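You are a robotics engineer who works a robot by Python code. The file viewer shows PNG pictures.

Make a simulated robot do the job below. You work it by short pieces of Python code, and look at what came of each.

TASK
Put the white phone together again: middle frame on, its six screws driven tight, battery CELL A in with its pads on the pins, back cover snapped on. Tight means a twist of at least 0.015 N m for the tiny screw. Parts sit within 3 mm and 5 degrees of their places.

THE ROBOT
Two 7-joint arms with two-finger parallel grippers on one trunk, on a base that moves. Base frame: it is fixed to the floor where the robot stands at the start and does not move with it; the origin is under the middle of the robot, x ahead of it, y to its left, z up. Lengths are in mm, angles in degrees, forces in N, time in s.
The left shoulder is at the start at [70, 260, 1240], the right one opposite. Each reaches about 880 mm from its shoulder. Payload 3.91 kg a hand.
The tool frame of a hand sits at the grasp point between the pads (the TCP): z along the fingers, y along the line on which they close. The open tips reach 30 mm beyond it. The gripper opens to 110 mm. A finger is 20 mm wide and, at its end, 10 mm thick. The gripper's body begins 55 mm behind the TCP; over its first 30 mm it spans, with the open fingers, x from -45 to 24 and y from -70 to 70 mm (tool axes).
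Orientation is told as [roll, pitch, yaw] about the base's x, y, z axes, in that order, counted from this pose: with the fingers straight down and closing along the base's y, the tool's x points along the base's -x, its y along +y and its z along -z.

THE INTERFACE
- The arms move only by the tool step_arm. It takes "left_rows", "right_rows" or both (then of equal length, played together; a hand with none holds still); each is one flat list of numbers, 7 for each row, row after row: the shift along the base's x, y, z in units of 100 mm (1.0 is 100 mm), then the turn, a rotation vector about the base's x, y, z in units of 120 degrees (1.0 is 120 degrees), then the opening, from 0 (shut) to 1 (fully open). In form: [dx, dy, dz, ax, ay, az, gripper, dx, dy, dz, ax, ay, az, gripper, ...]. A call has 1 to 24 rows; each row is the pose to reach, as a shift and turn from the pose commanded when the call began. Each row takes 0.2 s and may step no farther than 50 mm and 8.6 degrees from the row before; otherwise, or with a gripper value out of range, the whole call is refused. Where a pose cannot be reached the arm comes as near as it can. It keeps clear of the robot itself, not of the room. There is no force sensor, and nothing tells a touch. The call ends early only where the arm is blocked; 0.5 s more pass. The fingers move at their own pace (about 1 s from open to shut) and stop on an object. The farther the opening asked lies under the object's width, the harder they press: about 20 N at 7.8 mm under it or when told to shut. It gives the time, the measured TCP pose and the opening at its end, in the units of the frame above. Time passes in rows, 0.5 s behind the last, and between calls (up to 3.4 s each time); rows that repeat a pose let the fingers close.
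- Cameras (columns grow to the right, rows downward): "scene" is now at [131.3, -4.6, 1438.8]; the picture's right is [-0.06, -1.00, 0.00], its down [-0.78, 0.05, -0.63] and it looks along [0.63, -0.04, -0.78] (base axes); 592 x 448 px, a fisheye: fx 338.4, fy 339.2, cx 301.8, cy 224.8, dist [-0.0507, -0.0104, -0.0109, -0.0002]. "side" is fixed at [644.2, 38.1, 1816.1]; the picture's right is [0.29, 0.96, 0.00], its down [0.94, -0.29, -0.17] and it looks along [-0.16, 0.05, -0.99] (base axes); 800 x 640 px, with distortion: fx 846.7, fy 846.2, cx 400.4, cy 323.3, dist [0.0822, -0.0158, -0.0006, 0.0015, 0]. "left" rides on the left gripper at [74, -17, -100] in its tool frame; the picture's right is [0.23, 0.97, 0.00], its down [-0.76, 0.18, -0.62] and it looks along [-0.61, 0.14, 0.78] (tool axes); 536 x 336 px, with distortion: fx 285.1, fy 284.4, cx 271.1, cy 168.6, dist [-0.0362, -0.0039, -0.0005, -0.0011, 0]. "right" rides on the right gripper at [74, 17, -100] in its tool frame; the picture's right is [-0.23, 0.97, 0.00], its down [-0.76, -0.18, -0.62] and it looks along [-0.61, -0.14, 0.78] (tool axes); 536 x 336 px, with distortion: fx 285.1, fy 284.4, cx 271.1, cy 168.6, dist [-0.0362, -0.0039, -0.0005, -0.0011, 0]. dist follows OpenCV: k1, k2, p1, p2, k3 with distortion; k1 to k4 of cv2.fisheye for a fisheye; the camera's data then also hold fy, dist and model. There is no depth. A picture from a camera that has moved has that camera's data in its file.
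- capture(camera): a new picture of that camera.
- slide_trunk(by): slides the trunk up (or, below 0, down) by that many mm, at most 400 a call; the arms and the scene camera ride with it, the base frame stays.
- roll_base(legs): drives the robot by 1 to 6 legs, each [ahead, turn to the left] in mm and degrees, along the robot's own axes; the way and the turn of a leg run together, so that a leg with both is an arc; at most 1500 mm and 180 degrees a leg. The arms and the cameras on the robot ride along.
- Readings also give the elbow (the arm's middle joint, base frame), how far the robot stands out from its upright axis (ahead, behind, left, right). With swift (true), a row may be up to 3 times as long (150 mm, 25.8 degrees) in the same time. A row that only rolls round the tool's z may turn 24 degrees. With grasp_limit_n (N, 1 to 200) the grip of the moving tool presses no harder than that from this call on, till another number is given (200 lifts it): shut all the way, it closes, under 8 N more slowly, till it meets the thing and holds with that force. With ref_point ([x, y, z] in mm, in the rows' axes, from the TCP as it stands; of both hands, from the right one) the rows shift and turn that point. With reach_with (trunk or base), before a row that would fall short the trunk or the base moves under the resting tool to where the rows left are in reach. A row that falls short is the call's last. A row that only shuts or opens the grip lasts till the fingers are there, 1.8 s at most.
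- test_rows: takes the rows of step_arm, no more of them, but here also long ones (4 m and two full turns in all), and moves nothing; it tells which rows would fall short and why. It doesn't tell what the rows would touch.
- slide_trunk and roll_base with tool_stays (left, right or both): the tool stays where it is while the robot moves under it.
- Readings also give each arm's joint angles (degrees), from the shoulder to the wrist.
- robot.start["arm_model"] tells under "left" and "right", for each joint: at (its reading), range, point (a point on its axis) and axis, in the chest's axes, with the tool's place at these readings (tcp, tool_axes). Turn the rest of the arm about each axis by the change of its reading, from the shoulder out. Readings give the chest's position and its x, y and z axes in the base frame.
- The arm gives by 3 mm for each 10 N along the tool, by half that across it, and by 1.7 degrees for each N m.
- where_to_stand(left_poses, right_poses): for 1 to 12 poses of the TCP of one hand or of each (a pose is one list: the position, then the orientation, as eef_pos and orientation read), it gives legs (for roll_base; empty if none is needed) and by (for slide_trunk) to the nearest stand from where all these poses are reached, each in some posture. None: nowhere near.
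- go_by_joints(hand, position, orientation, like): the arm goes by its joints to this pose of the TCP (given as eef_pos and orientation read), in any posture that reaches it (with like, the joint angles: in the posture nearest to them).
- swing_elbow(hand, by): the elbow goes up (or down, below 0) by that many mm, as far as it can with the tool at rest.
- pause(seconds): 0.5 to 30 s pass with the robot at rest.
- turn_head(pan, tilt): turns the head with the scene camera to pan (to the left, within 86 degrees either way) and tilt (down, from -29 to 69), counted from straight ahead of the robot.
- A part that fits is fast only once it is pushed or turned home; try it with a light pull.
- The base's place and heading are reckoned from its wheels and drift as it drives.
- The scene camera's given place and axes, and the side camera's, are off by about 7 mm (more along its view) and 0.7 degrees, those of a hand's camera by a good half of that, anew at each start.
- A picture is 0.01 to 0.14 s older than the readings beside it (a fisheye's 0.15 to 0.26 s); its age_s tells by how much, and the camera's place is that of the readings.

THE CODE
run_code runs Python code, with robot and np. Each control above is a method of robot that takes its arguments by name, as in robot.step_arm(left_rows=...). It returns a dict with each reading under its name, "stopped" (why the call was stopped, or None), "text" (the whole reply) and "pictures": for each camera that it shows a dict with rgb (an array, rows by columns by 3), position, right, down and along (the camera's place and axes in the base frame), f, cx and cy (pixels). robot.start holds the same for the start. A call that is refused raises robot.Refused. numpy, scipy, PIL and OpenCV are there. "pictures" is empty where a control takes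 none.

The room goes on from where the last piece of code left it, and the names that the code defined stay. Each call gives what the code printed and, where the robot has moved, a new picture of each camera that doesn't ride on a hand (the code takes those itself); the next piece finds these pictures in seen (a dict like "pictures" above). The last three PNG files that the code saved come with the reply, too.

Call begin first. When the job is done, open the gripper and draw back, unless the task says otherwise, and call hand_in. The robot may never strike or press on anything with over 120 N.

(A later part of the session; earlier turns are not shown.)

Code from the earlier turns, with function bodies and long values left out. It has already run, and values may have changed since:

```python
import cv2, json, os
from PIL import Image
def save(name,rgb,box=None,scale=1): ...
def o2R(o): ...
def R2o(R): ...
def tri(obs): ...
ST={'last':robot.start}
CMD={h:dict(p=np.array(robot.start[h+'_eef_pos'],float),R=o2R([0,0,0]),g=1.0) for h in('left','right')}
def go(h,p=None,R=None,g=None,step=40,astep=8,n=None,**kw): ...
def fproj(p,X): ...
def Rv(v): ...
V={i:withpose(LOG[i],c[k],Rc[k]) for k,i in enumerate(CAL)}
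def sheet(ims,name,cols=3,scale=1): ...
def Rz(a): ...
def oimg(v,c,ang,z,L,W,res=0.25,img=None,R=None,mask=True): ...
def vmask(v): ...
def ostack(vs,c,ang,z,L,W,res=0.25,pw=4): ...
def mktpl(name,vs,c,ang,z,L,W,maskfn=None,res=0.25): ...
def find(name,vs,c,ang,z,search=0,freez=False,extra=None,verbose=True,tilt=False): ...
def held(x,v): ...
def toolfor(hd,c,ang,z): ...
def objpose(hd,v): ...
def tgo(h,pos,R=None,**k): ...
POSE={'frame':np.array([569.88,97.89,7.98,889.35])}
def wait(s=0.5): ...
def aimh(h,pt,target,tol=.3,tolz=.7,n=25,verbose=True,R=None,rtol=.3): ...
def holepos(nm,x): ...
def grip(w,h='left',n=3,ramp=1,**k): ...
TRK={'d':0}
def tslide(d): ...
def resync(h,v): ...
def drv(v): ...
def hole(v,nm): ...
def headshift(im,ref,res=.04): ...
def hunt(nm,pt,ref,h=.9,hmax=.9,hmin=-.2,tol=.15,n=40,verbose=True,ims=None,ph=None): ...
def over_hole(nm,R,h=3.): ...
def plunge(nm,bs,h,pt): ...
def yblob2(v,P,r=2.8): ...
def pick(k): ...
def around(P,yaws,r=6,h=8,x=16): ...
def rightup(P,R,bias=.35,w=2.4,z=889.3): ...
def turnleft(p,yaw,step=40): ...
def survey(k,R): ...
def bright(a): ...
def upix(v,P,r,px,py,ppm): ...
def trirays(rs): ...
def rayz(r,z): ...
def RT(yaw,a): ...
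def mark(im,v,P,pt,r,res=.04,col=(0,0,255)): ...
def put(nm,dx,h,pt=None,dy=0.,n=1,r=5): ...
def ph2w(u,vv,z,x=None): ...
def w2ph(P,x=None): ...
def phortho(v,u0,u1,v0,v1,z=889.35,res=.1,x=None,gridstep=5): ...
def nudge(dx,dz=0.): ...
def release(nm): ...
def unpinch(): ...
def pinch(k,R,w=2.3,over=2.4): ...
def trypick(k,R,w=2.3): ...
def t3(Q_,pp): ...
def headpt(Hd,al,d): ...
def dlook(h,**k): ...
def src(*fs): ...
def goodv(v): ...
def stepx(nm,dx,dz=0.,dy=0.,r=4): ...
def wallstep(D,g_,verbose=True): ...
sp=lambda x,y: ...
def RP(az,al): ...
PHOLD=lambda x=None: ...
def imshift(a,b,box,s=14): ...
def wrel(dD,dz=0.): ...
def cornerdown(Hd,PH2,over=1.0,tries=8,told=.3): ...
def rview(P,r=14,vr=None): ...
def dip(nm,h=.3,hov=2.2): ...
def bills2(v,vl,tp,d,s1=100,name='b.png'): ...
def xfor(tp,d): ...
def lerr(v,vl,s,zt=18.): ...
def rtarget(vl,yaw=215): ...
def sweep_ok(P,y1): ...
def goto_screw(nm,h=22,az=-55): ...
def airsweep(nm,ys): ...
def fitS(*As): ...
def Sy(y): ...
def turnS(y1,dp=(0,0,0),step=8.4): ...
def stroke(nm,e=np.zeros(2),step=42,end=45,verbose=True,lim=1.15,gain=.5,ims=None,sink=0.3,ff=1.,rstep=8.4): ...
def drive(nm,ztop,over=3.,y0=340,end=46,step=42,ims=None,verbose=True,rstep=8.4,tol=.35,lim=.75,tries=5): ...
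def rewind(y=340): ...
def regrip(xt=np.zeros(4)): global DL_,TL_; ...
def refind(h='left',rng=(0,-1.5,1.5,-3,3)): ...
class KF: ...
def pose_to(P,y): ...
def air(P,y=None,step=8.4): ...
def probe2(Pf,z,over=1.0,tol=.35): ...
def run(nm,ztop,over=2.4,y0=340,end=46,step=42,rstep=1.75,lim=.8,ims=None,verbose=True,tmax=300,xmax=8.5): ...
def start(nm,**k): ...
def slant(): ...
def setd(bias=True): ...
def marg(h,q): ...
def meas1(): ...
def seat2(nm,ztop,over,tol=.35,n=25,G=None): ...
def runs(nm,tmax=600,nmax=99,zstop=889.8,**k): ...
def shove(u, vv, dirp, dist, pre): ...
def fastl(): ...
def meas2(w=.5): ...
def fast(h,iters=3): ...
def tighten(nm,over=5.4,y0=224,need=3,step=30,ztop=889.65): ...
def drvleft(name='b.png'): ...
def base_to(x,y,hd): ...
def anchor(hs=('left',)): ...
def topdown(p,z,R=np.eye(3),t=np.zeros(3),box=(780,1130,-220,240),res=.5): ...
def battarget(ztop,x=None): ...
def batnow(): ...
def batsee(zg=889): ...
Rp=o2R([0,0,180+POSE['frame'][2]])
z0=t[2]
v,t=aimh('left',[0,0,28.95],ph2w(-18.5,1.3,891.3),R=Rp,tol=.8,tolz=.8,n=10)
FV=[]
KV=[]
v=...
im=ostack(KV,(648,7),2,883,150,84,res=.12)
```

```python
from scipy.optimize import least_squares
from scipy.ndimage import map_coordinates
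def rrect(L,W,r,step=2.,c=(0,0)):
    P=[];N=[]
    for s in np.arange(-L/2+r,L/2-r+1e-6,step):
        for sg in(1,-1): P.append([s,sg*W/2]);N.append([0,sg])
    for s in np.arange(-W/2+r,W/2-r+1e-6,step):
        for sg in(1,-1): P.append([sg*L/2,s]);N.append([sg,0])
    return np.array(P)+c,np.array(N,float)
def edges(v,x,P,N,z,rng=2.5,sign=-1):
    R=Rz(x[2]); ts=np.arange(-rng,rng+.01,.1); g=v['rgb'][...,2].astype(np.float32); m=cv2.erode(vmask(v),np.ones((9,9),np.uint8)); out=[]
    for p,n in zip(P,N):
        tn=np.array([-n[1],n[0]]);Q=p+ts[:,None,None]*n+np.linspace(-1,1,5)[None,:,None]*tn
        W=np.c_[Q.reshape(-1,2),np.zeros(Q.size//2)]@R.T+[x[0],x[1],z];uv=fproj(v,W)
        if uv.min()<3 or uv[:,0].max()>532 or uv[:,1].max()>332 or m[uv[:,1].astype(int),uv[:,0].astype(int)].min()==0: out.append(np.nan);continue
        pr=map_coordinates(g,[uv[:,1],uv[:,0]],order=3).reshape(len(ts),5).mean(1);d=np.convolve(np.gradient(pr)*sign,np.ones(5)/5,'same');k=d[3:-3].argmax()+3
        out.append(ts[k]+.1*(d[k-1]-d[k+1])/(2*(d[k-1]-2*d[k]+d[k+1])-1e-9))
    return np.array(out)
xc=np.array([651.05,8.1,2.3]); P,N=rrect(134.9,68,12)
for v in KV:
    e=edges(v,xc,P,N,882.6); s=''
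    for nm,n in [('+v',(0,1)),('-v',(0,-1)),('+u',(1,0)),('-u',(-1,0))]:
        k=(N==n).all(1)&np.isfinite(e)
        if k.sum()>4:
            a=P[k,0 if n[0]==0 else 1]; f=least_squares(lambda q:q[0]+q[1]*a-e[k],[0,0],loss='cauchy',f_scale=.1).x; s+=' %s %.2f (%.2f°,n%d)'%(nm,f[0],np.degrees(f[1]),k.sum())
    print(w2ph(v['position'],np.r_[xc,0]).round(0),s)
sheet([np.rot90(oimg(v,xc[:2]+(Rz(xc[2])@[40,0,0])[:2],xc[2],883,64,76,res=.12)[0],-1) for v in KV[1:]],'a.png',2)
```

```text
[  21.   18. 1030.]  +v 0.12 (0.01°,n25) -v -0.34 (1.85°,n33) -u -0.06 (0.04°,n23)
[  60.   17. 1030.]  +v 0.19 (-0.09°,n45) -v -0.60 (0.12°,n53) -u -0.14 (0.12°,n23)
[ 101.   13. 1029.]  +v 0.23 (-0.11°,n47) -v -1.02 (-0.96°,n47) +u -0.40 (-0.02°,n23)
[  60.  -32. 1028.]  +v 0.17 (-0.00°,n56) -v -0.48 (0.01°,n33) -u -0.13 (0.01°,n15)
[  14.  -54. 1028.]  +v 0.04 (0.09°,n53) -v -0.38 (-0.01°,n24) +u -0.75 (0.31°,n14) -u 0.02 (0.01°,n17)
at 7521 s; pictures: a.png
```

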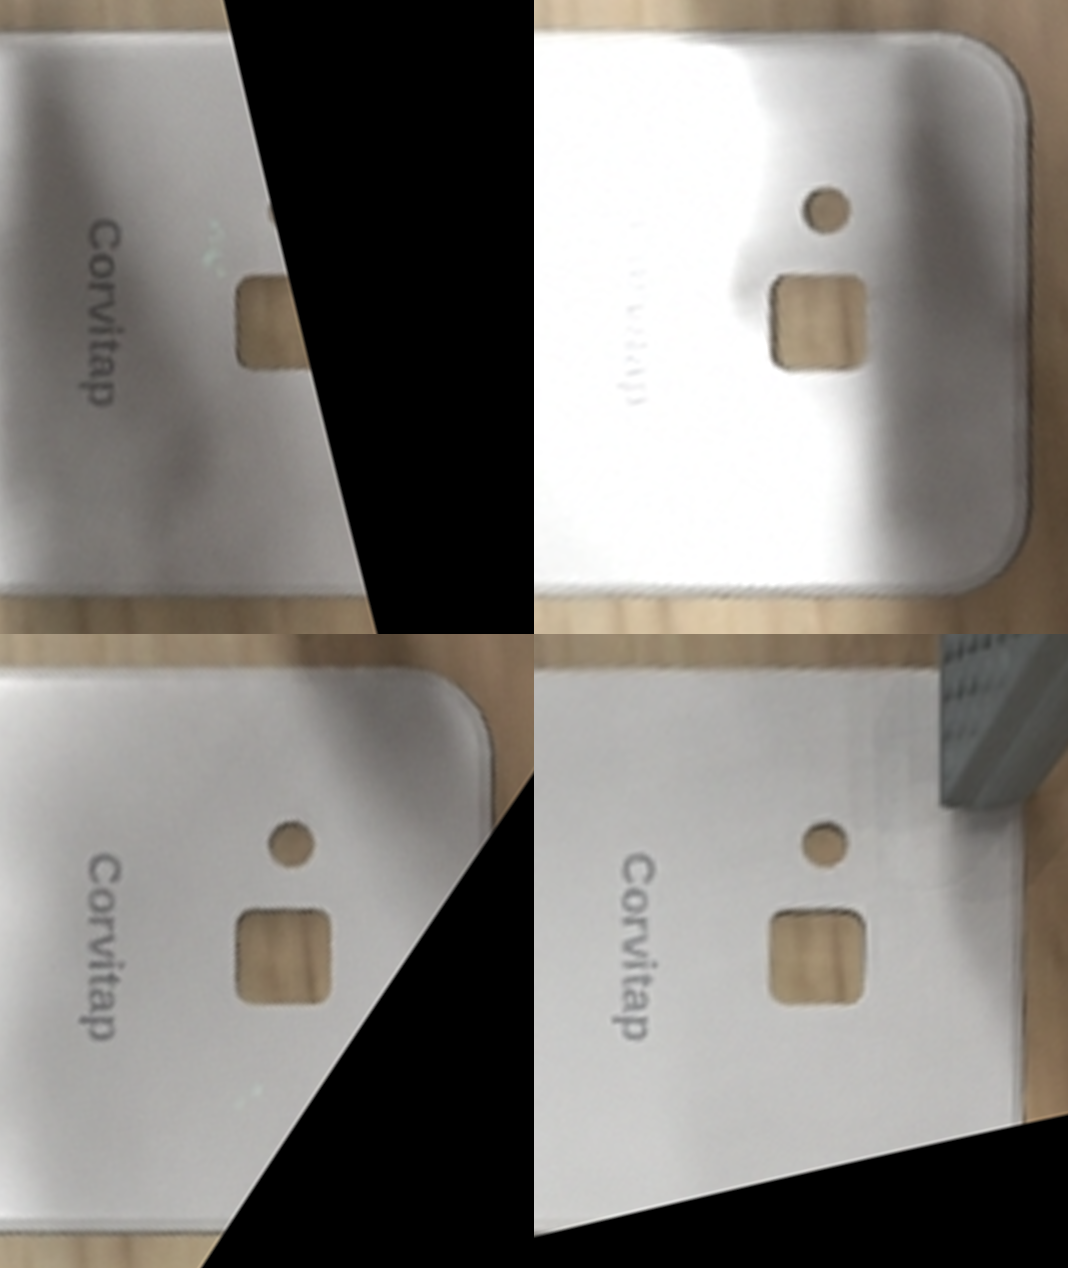

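```python
xc=np.array([650.88,8.39,2.3])
mktpl('cover',[KV[1],KV[3],KV[4]],xc[:2],xc[2],883,100,40,lambda U,Vv:((U>15)&(U<26)&(np.abs(Vv)<15)))
find('cover',[KV[1],KV[3],KV[4]],xc[:2],xc[2],883,freez=True)
Rc=o2R([0,0,182.3])
tgo('left',(650,20,935),[0,0,135],g=78/110); tgo('left',(xc[0],xc[1],925),Rc)
v,t=aimh('left',[0,0,28.95],[xc[0],xc[1],884.5],R=Rc,tol=.4,tolz=.7,n=15,rtol=.2)
wait(1);v=dlook('left');t=v['p']+v['R']@[0,0,28.95];print(t,R2o(v['R']),ST['last']['left_width'])
z0=t[2]
for d in [-(z0-882.4),-.4,-.4,-.4]:
    tslide(d); wait(.6); v=dlook('left'); print(round(z0+TRK['d'],2),'tip',v['p']+v['R']@[0,0,28.95],R2o(v['R']),v['cnt'])
save('a.png',v['rgb'],None,2)
```

```text
cover x,y,ang,z,tilt [650.86   8.42   2.3  882.87   0.     0.  ] ncc [0.98 0.99 0.99]
aim left 3 [651.22   8.51 885.02] err [-0.34 -0.12 -0.52] [ 0.06  0.09 -0.01]
[651.16   8.45 884.97] [   0.06    0.09 -177.7 ] 77.9
882.4 tip [651.32   8.26 882.84] [   0.08    0.07 -177.7 ] [67, 12]
882.0 tip [650.5    8.21 882.23] [   0.04    0.08 -177.7 ] [66, 12]
881.6 tip [650.48   8.2  882.25] [   0.04    0.08 -177.71] [65, 12]
881.2 tip [650.53   8.65 881.72] [  -0.01    0.03 -177.7 ] [65, 12]
at 7534 s; pictures: scene, side, a.png
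```

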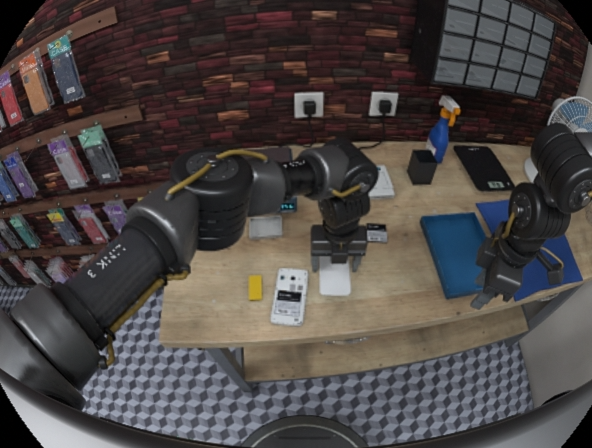

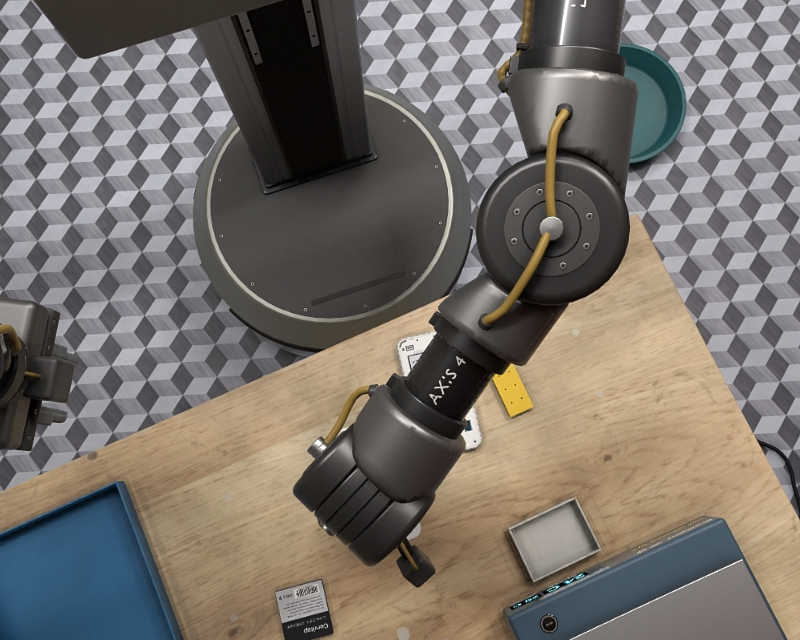

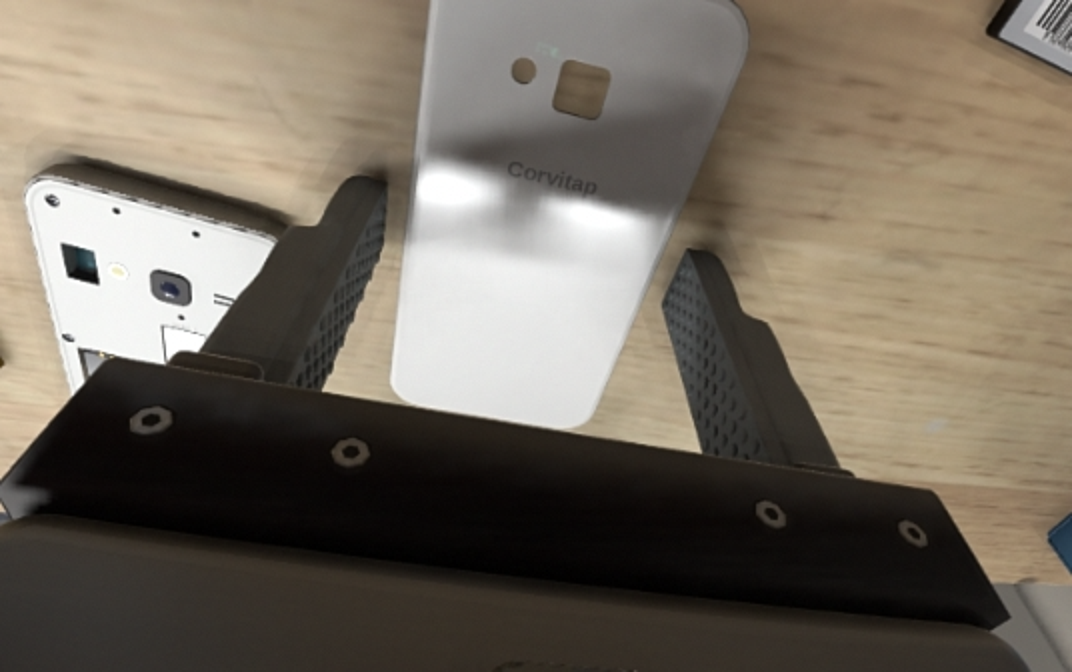

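```python
tslide(-.4); wait(.6); v=dlook('left'); print('tip',v['p']+v['R']@[0,0,28.95])
print(grip(71.5,'left',n=2,grasp_limit_n=8)); print(grip(0,'left',n=8,grasp_limit_n=8)); wait(.6)
v=dlook('left'); print('tip',v['p']+v['R']@[0,0,28.95]); vg=v
P,N=rrect(134.5,67.7,12)
def covedges(v,x,z):
    e=edges(v,x,P,N,z); s='';o={}
    for nm,n in [('+v',(0,1)),('-v',(0,-1)),('+u',(1,0)),('-u',(-1,0))]:
        k=(N==n).all(1)&np.isfinite(e)
        if k.sum()>4:
            a=P[k,0 if n[0]==0 else 1]; f=least_squares(lambda q:q[0]+q[1]*a-e[k],[0,0],loss='cauchy',f_scale=.1).x; s+=' %s %.2f (%.2f°,n%d)'%(nm,f[0],np.degrees(f[1]),k.sum())
    print(s)
covedges(v,xc,882.6); x=find('cover',[v],xc[:2],xc[2],882.9)
tslide(6); wait(.8); v=dlook('left'); print('tip',v['p']+v['R']@[0,0,28.95],ST['last']['left_width'])
save('a.png',vg['rgb'],(150,0,420,230),4); save('b.png',v['rgb'],(150,0,420,230),4)
```

```text
tip [650.52   8.57 881.69]
72.9
68.3
tip [650.74   8.17 881.71]
 +v -0.70 (0.39°,n17) -v 0.37 (0.02°,n34)
cover x,y,ang,z,tilt [650.77   7.96   2.15 882.9    0.     0.  ] ncc [0.73]
tip [651.07   8.73 886.57] 68.3
at 7541 s; pictures: scene, side, a.png, b.png
```

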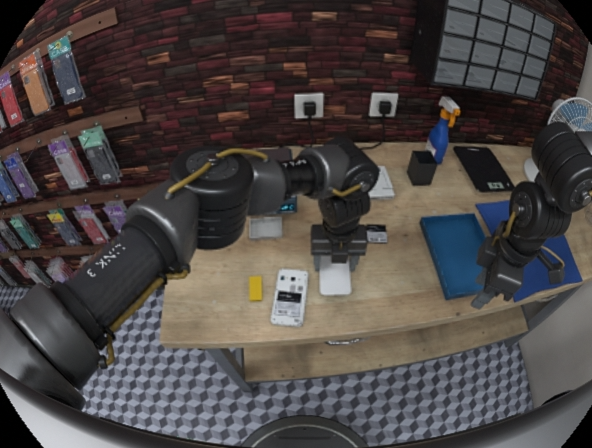

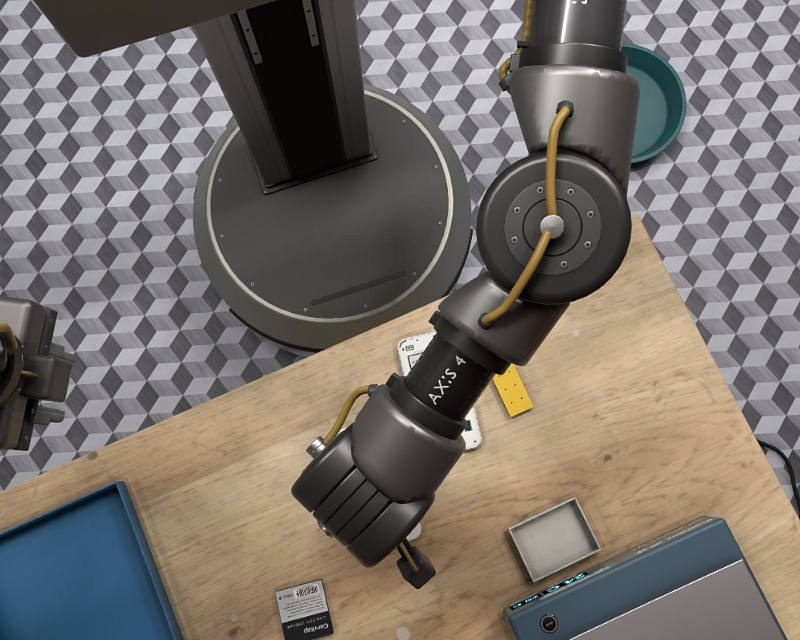

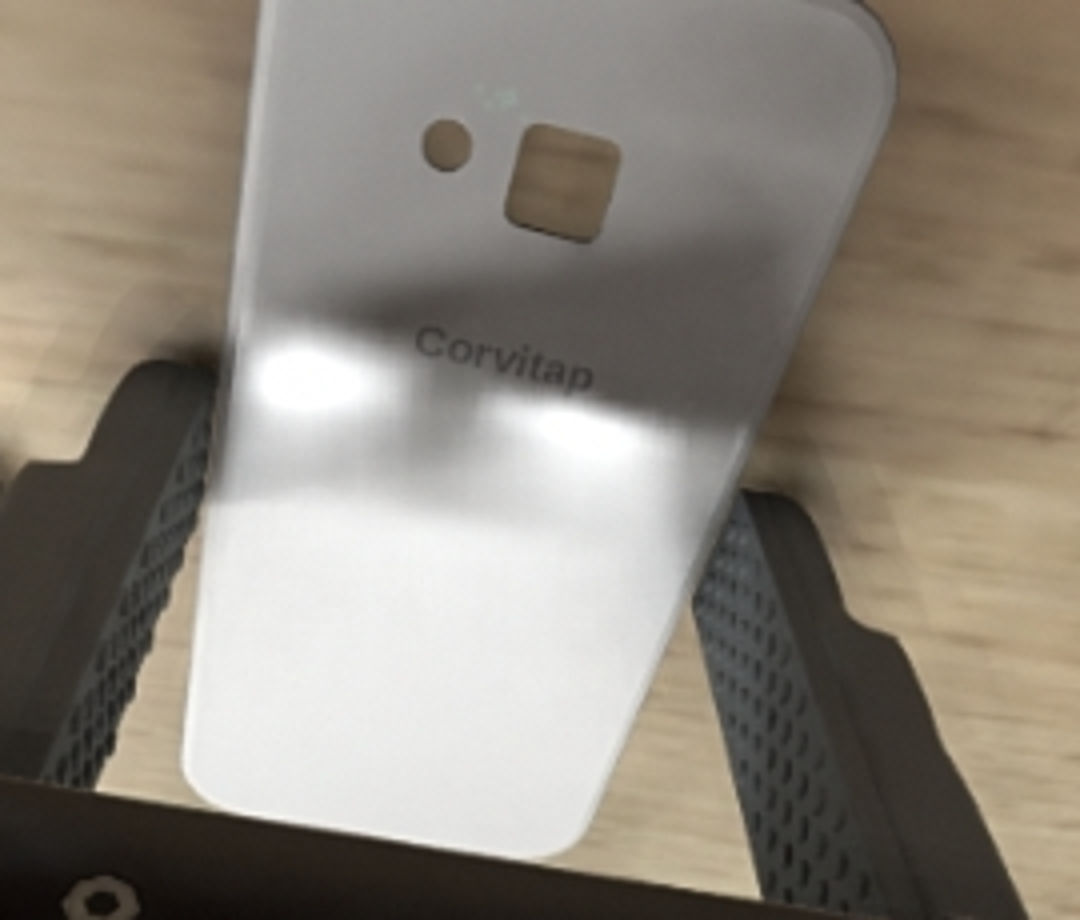

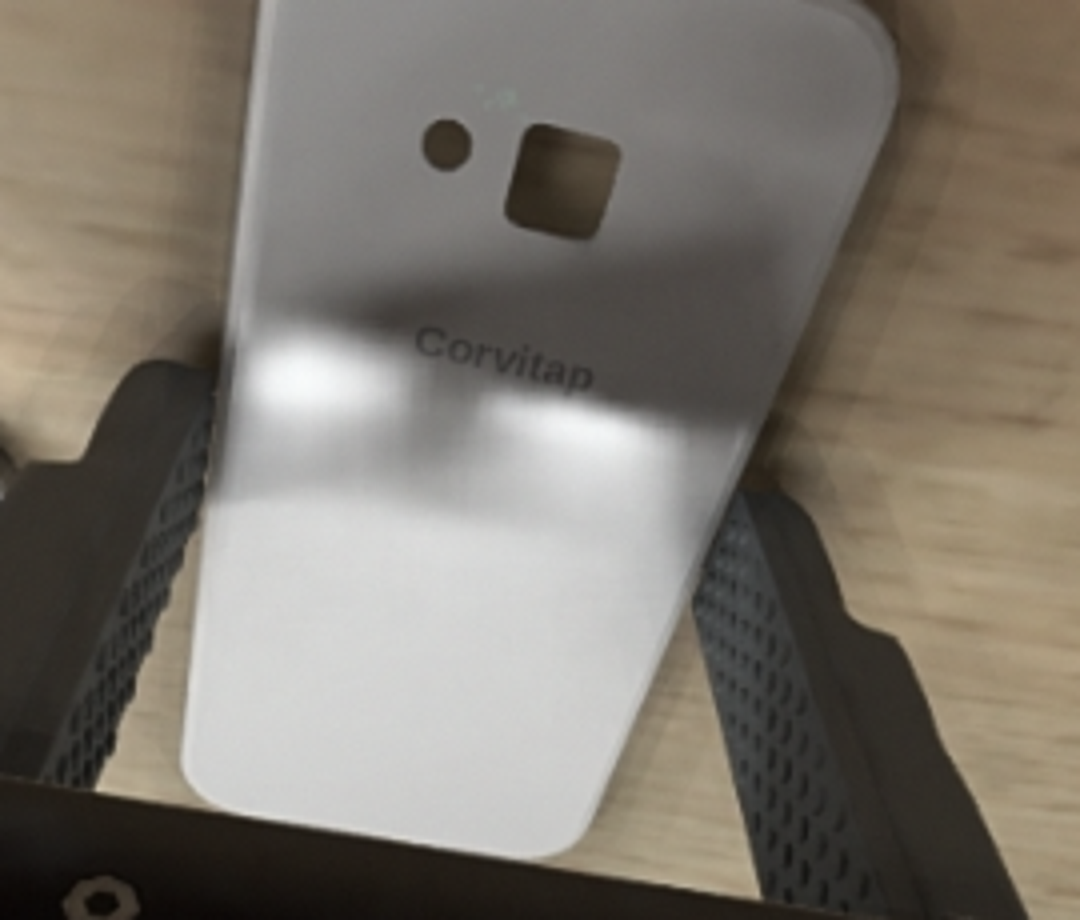

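```python
def holecent(v,x,z,c,r,img=None,R=None):
    R_=Rz(x[2]) if R is None else R
    C=np.r_[x[:2],z]+R_@[c[0],c[1],0]
    im,_=oimg(v,C[:2],x[2],C[2],2*r,2*r,res=.05,img=img,R=R_); g=cv2.GaussianBlur(im[...,2].astype(np.float32),(0,0),2)
    n=g.shape[0];ins=np.median(g[n//2-15:n//2+15,n//2-15:n//2+15]);out=np.median(np.r_[g[0],g[-1],g[:,0],g[:,-1]])
    m=g<(ins+out)/2; nl,lab=cv2.connectedComponents(m.astype(np.uint8)); m=lab==lab[n//2,n//2]; rr,cc=np.nonzero(m)
    return np.array([c[0]+r-rr.mean()*.05,c[1]+r-cc.mean()*.05]),np.sqrt(m.sum())*.05
for k in (KV[2],KV[3],KV[4]): print(holecent(k,xc,882.9,(43.1,12.6),4.2),holecent(k,xc,882.9,(42.2,-1),7.5))
print('grip',holecent(vg,xc,882.9,(43.1,12.6),4.2),holecent(vg,xc,882.9,(42.2,-1),7.5))
print('lift',holecent(vg,xc,882.9,(43.1,12.6),4.2,img=v['rgb']),holecent(vg,xc,882.9,(42.2,-1),7.5,img=v['rgb']))
covedges(vg,xc,882.6); vv_=dict(vg);vv_['rgb']=v['rgb']; covedges(vv_,xc,882.6)
print(R2o(vg['R']),vg['p'])
save('a.png',np.rot90(oimg(vv_,xc[:2],xc[2],882.9,150,80,res=.12)[0],-1))
```

```text
(array([43.24, 12.48]), np.float64(5.042320894191484)) (array([43.35, -0.68]), np.float64(12.615070352558483))
(array([43.08, 12.6 ]), np.float64(4.892340952959024)) (array([42.08, -0.86]), np.float64(11.393199726152439))
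(array([43.12, 12.62]), np.float64(4.887995499179597)) (array([42.14, -0.83]), np.float64(11.420376526192122))
grip (array([42.95, 11.99]), np.float64(4.884413987368394)) (array([41.46, -1.81]), np.float64(11.824445018689039))
lift (array([43.05, 11.99]), np.float64(4.7869614579605715)) (array([41.96, -1.38]), np.float64(11.15829288018557))
 +v -0.70 (0.39°,n17) -v 0.37 (0.02°,n34)
 +v -0.67 (0.51°,n17) -v 0.59 (0.12°,n34)
[  -0.03   -0.01 -177.73] [650.74   8.15 910.66]
at 7541 s; pictures: a.png
```

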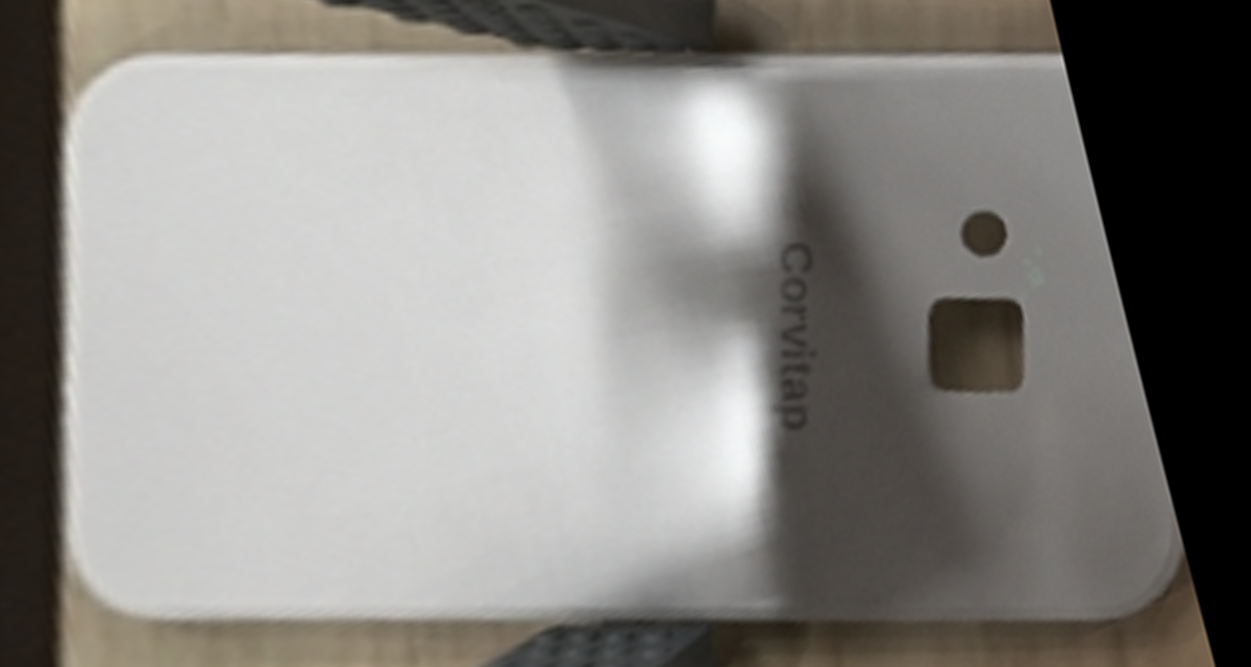

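```python
xg=np.r_[xc[:2]+(Rz(2.3)@[-.08,-.55,0])[:2],2.29,882.9,0,0]; hc=held(xg,vg); print(hc[0])
vlift=v
CU,CVv=.3,.05
def covtarget(ztop,x=None):
    x=POSE['frame'] if x is None else x; return toolfor(hc,ph2w(CU,CVv,0,x)[:2],x[2],ztop)
go('left',CMD['left']['p']+[0,0,20],step=6); tslide(-TRK['d'])
wait(.6); v=dlook('left'); print(v['p'],v['cnt']); resync('left',v)
p,R=covtarget(905); print(p,R2o(R)); print(tgo('left',p,R,step=10,astep=3)); wait(1)
v=dlook('left'); print(v['p'],v['cnt'],v['obj']); c,e=objpose(hc,v); print(w2ph(c),e)
save('a.png',v['rgb'],(150,0,420,230),4)
```

```text
[ 0.07  0.33 27.76]
[651.76   7.93 934.55] [73, 21]
[574.88 104.06 932.76] [ -0.03  -0.01 176.64]
True
[576.56 103.03 933.  ] [127, 23] {'frame': array([574.55, 103.66,  -3.4 , 889.35])}
[  2.15  -0.93 905.24] [-0.11 -0.25 -3.4 ]
at 7548 s; pictures: scene, side, a.png
```

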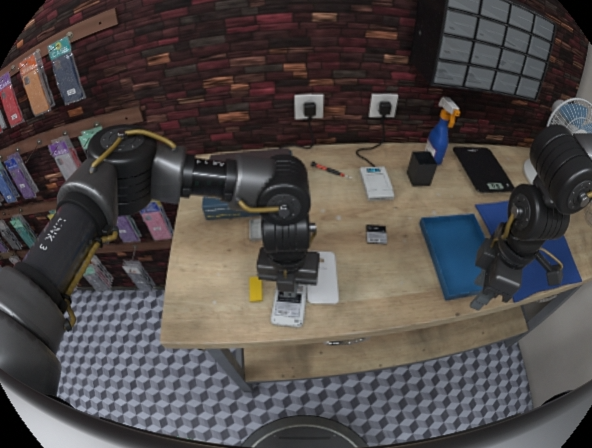

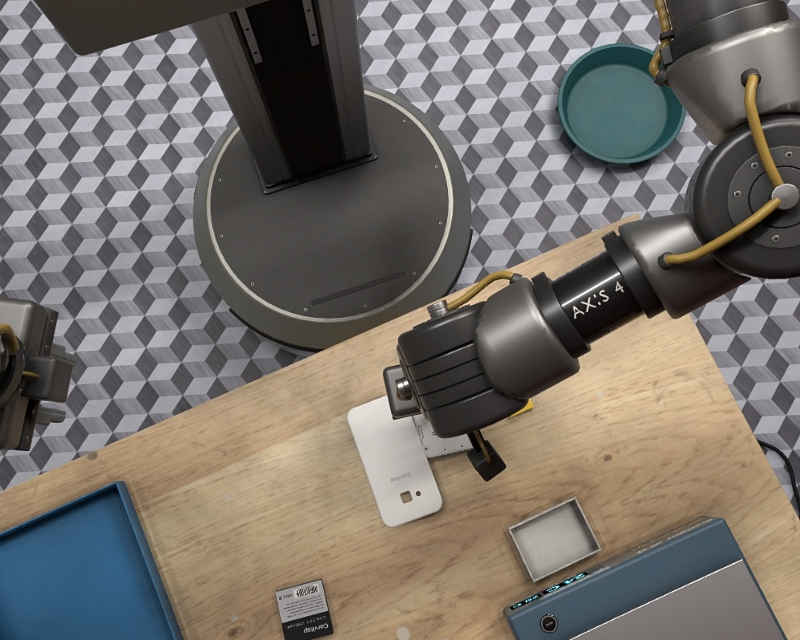

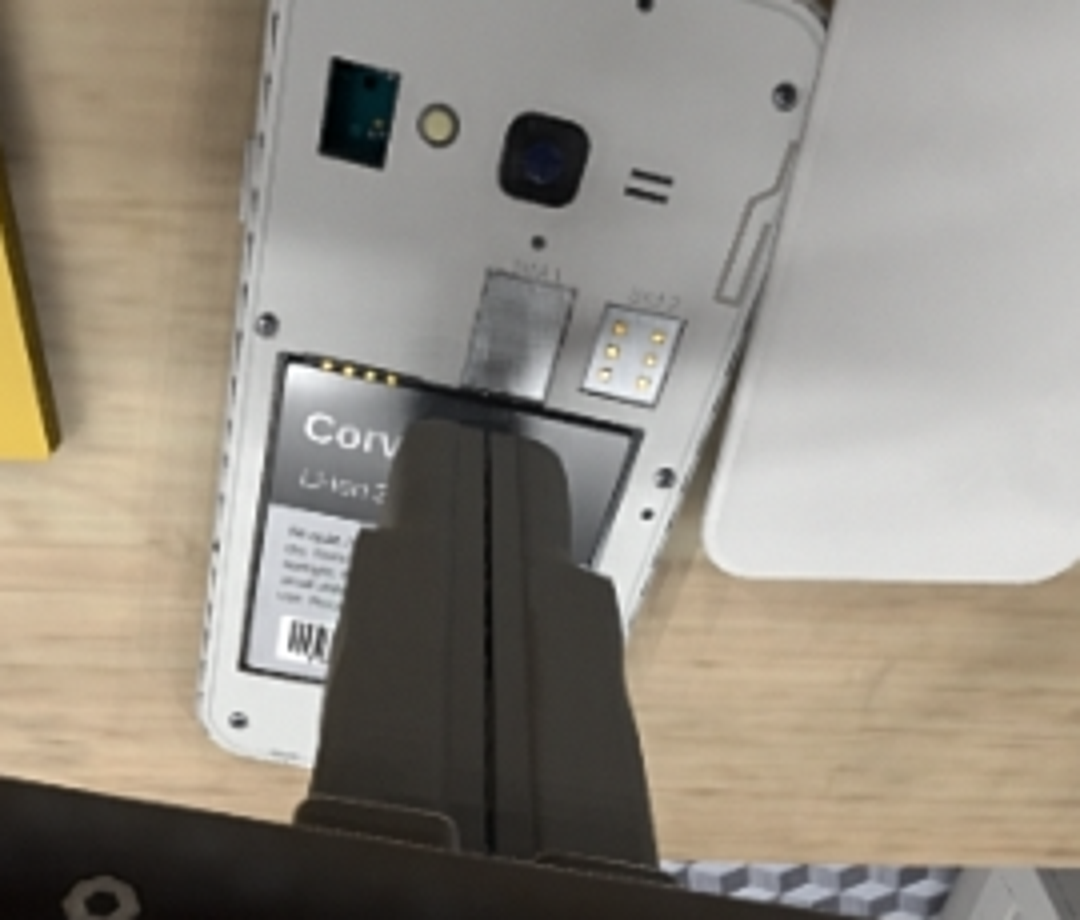

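```python
go('left',CMD['left']['p']+[0,0,15]); grip(100,'left',n=3)
KV2=[]
for p,yaw in [((600,40,945),186),((640,40,940),186),((680,40,940),186),((630,40,940),135),((630,50,940),95)]:
    tgo('left',p,[0,0,yaw],g=1); wait(.8); v=dlook('left'); print(v['p'],R2o(v['R']),v['cnt'],v['obj']); KV2.append(v)
save('a.png',KV2[2]['rgb'],None,2); save('b.png',KV2[4]['rgb'],None,2); save('c.png',KV2[1]['rgb'],None,2)
```

```text
[602.09  37.15 944.36] [  -0.01    0.01 -173.98] [84, 30] {'frame': array([574.55, 103.7 ,  -3.38, 889.35])}
[641.75  38.85 938.48] [  -0.01    0.02 -173.94] [78, 14] {'frame': array([574.39, 103.63,  -3.28, 889.35])}
[680.95  40.11 937.82] [   0.04    0.06 -173.92] [110, 11] {'frame': array([574.3 , 103.7 ,  -3.33, 889.35])}
[631.02  39.11 937.3 ] [  0.25   0.17 135.04] [98, 24] {'frame': array([574.44, 103.68,  -3.22, 889.35])}
[631.05  50.06 938.41] [ 0.14  0.06 95.03] [48, 27] {'frame': array([574.53, 103.61,  -3.15, 889.35])}
at 7562 s; pictures: scene, side, a.png, b.png, c.png
```

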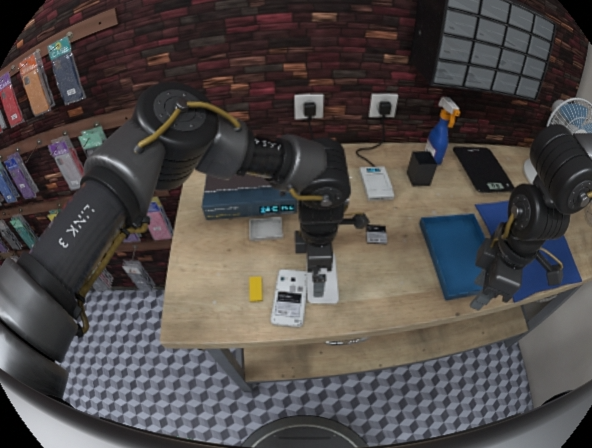

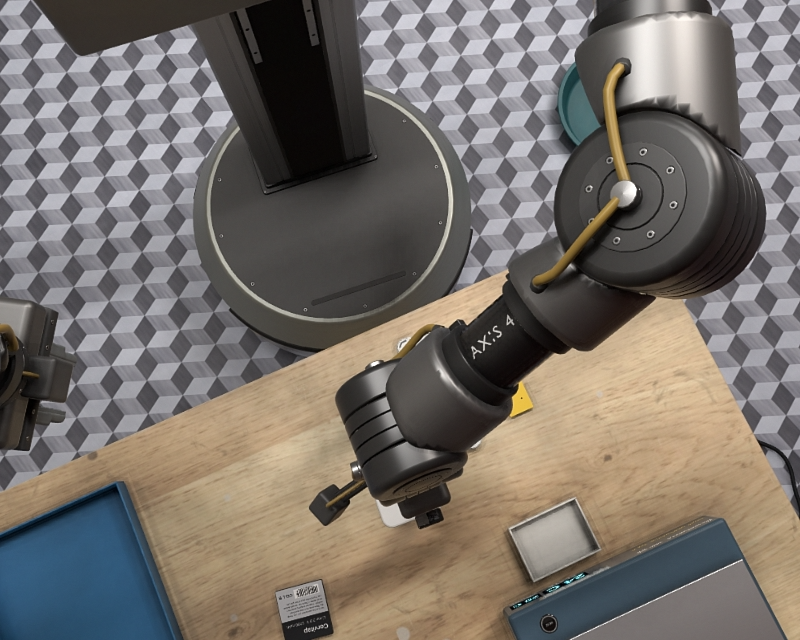

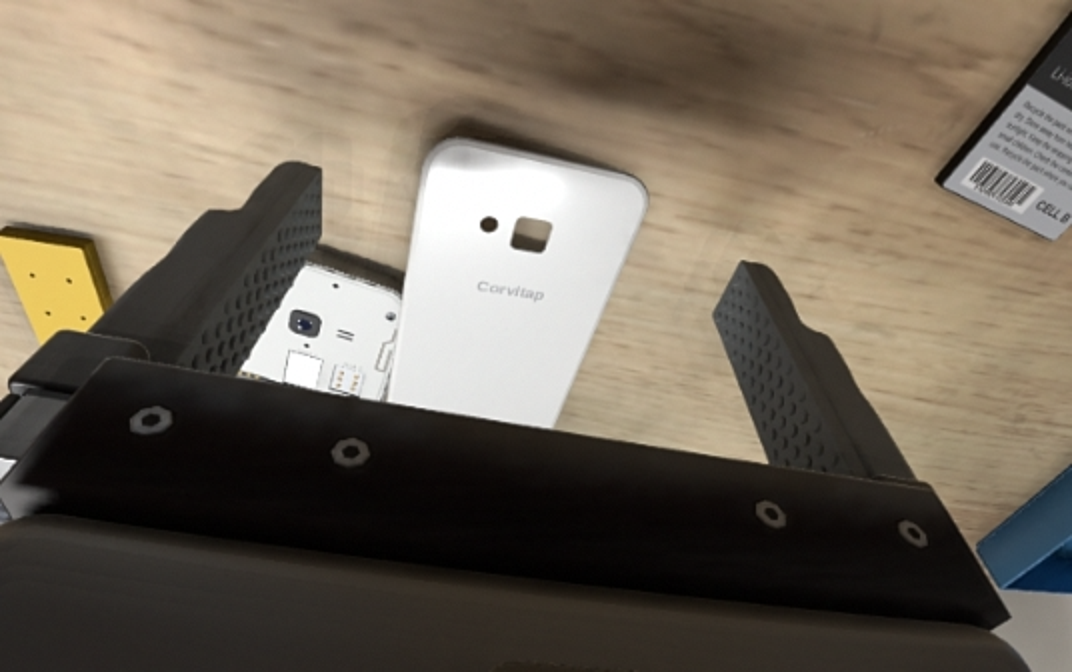

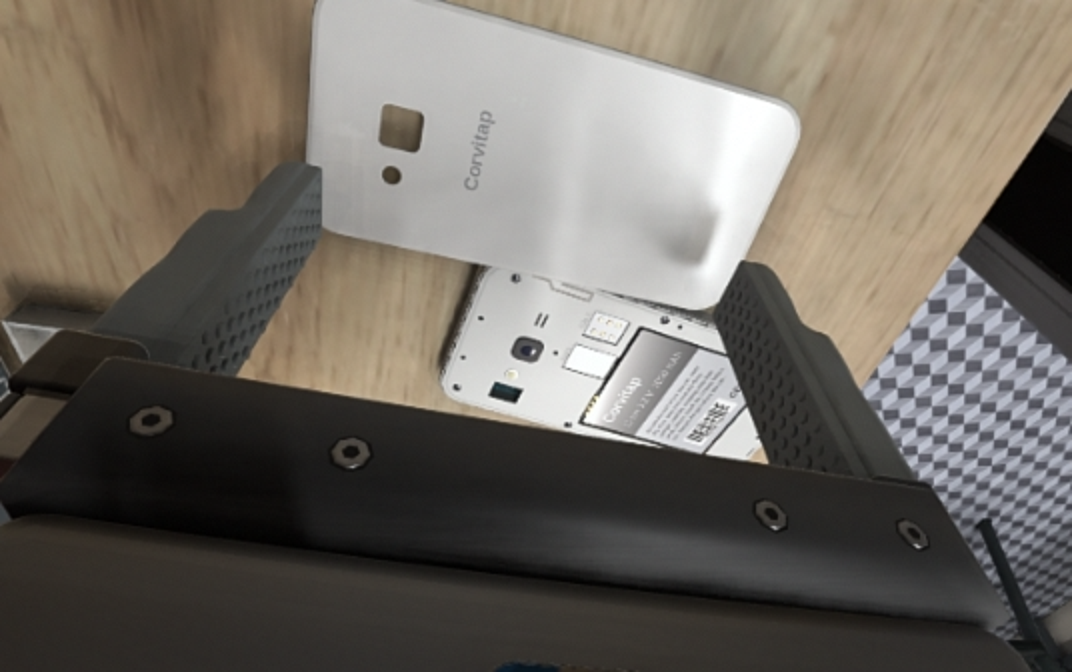

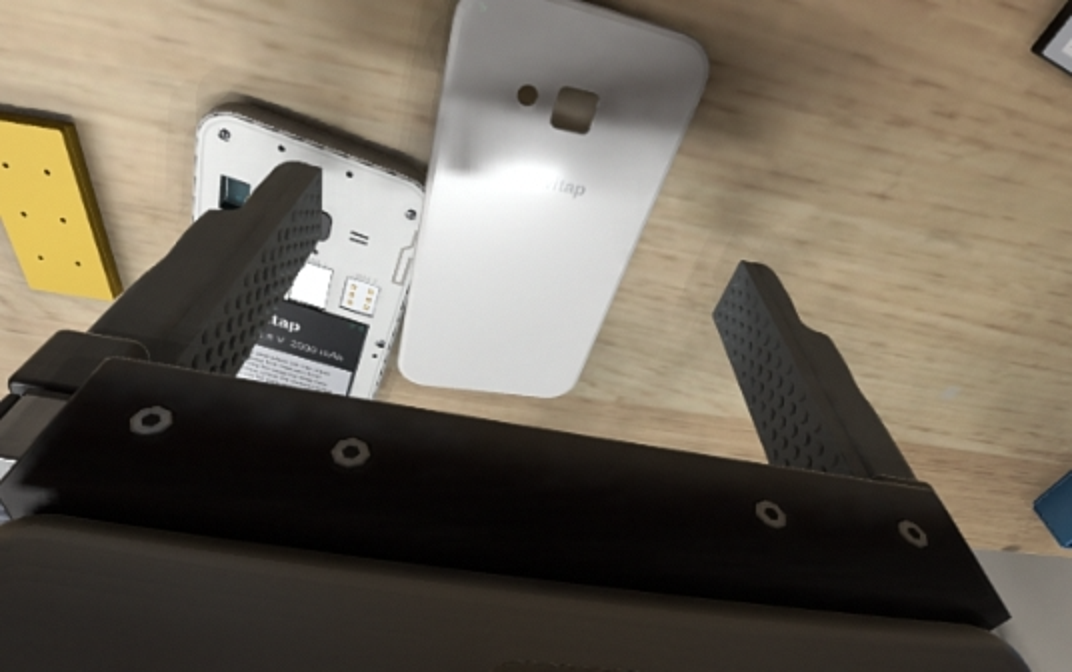

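```python
ids=[k for k in V if isinstance(k,(int,np.integer)) and k>=vg['id']]; print([(k,V[k]['p'].round(1).tolist(),V[k].get('w')) for k in ids])
vpre=V[ids[2]]
vv_=dict(vg);vv_['rgb']=vpre['rgb']
print('pre',holecent(vg,xc,882.9,(43.1,12.6),4.2,img=vpre['rgb']),holecent(vg,xc,882.9,(42.2,-1),7.5,img=vpre['rgb'])); covedges(vv_,xc,882.6)
save('a.png',vpre['rgb'],(150,0,420,230),4)
save('b.png',np.hstack([np.array(Image.fromarray(k['rgb']).crop((170,75,230,135)).resize((480,480),Image.BICUBIC)) for k in (vg,vlift,vpre)]))
save('c.png',np.hstack([np.array(Image.fromarray(k['rgb']).crop((305,105,365,165)).resize((480,480),Image.BICUBIC)) for k in (vg,vlift,vpre)]))
```

```text
[(3152, [650.7, 8.2, 910.7], 68.3), (3153, [651.1, 8.7, 915.5], 68.3), (3154, [651.8, 7.9, 934.6], 68.3), (3155, [576.6, 103.0, 933.0], 0.1), (3156, [602.1, 37.2, 944.4], 109.7), (3157, [641.7, 38.8, 938.5], 109.7), (3158, [681.0, 40.1, 937.8], 109.7), (3159, [631.0, 39.1, 937.3], 109.7), (3160, [631.0, 50.1, 938.4], 109.7)]
pre (array([43.09, 11.99]), np.float64(4.778074926160116)) (array([42.21, -1.32]), np.float64(10.95833016476507))
 +v -0.67 (0.57°,n17) -v 0.63 (0.24°,n34)
at 7562 s; pictures: a.png, b.png, c.png
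```

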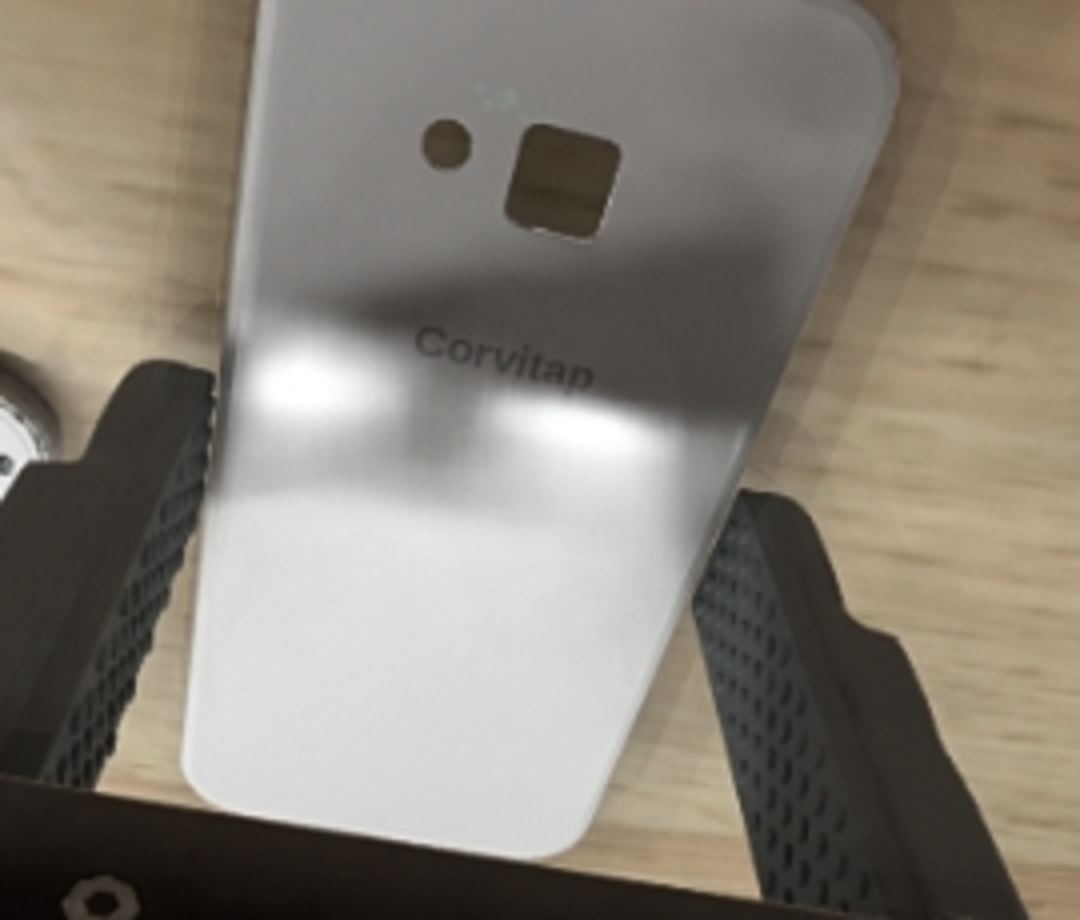

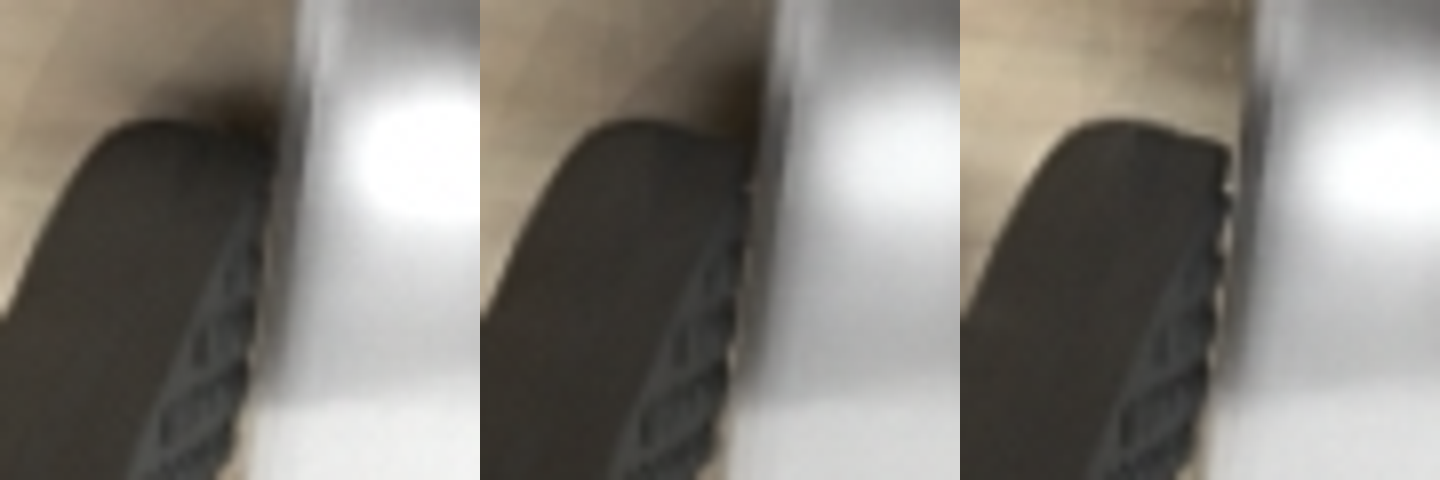

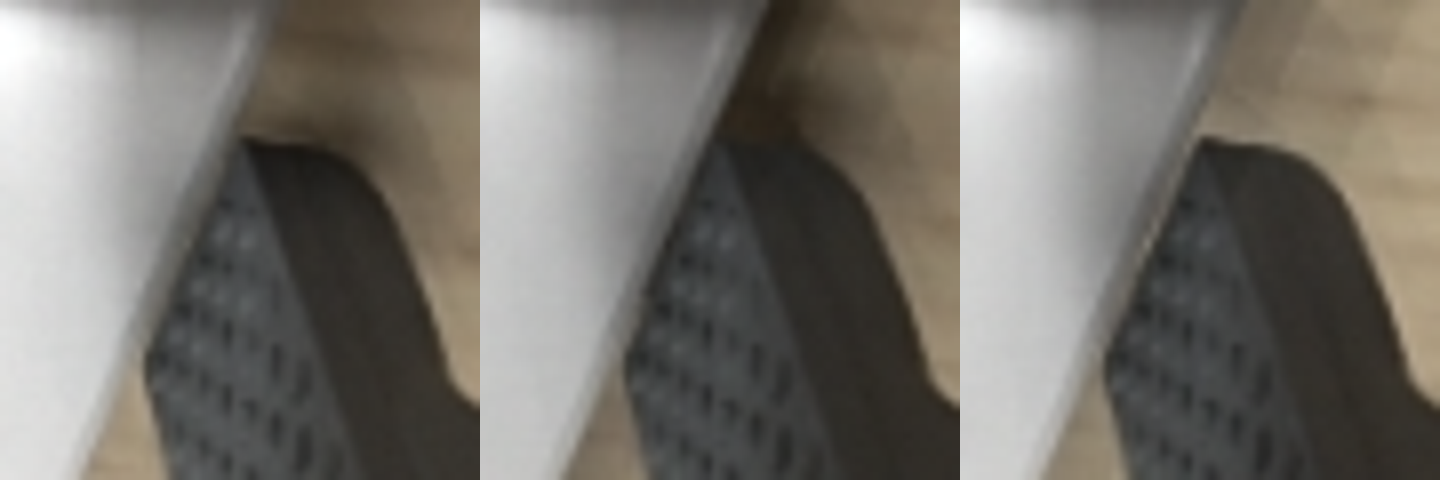

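```python
def covmodel():
    P,N=rrect(134.5,67.7,12,3.)
    P2,N2=rrect(11.3,11.3,2.6,2.,c=(42.12,-.85)); a=np.radians(np.arange(0,360,45)); N3=np.c_[np.cos(a),np.sin(a)]; P3=np.array([43.1,12.6])+2.76*N3
    return np.vstack([P,P2,P3]),np.vstack([N,-N2,-N3]),np.r_[np.full(len(P),-.3),np.zeros(len(P2)+len(P3))]
CM=covmodel()
def covR(x): return Rz(x[2])@Rv([x[4],x[5],0])
def covfit(vs,x,free=(0,1,2,3,4,5),rngs=(3,2,1.2,1.),verbose=True,sel=None):
    x=np.array(x,float);P,N,Z=CM;free=list(free)
    for rng in rngs:
        obs=[];R=covR(x);o=np.array([x[0],x[1],x[3]]);ts=np.arange(-rng,rng+.01,.1)
        for v in vs:
            g=v['rgb'][...,2].astype(np.float32); m=cv2.erode(vmask(v),np.ones((9,9),np.uint8))
            for i,(p,n,z) in enumerate(zip(P,N,Z)):
                if sel is not None and not sel(p,n): continue
                tn=np.array([-n[1],n[0]]);Q=p+ts[:,None,None]*n+np.linspace(-.6,.6,3)[None,:,None]*tn
                uv=fproj(v,np.c_[Q.reshape(-1,2),np.full(Q.size//2,z)]@R.T+o)
                if uv.min()<3 or uv[:,0].max()>532 or uv[:,1].max()>332 or m[uv[:,1].astype(int),uv[:,0].astype(int)].min()==0: continue
                pr=cv2.remap(g,uv[:,0].astype(np.float32)[None],uv[:,1].astype(np.float32)[None],cv2.INTER_CUBIC).reshape(len(ts),3).mean(1);d=np.convolve(-np.gradient(pr),np.ones(5)/5,'same');k=d[3:-3].argmax()+3
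                if d[k]<1.5: continue
                W=R@np.r_[p+ts[k]*n,z]+o; obs.append((v['position'],W-v['position'],p,n,z))
        C,D,Pp,Nn,Zz=map(np.array,zip(*obs))
        def res(q):
            y=x.copy();y[free]=q;R=covR(y);o=np.array([y[0],y[1],y[3]]);c=(C-o)@R;d=D@R;h=c+d*((Zz-c[:,2])/d[:,2])[:,None];return ((h[:,:2]-Pp)*Nn).sum(1)
        f=least_squares(res,x[free],loss='cauchy',f_scale=max(.12,rng/8));x[free]=f.x
    if verbose: print('cover',x,'n',len(obs),'inl',int((np.abs(f.fun)<.3).sum()))
    return x
def covdraw(v,x,sc=2):
    im=np.array(Image.fromarray(v['rgb']).resize((536*sc,336*sc),Image.BICUBIC));P,N,Z=CM
    for q in fproj(v,np.c_[P,Z]@covR(x).T+[x[0],x[1],x[3]]):
        if np.abs(q).max()<2000: cv2.circle(im,(int(round((q[0]+.5)*sc-.5)),int(round((q[1]+.5)*sc-.5))),1,(255,0,0),-1)
    return im
covfit(KV,[650.88,8.39,2.3,882.9,0,0])
F,_=tri([(KV2[2],(488/2,223/2)),(KV2[4],(391/2,175/2)),(KV2[1],(527/2,95/2))]); G,_=tri([(KV2[2],(531/2,234/2)),(KV2[4],(401/2,128/2)),(KV2[1],(575/2,110/2))]); print(F,G)
best=None
for a in (3,4.5,6,7.5):
    R=Rz(a)@Rv([6.7,0,0]); c=G-R@[42.1,-.85,0]; x=covfit(KV2,[c[0],c[1],a,c[2],6.7,0],rngs=(4,3,2,1.2,1))
xt=x; sheet([covdraw(k,xt) for k in (KV2[1],KV2[4])],'a.png',1)
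```

```text
cover [650.74   8.42   2.26 882.62   0.28   0.04] n 442 inl 416
[673.09  51.66 888.46] [673.08  38.08 886.68]
cover [630.95  36.24   4.09 886.89   7.66   0.12] n 481 inl 396
cover [630.95  36.24   4.07 886.91   7.62   0.1 ] n 481 inl 402
cover [630.94  36.24   4.08 886.9    7.64   0.1 ] n 481 inl 394
cover [630.95  36.24   4.09 886.9    7.63   0.1 ] n 481 inl 399
at 7562 s; pictures: a.png
```

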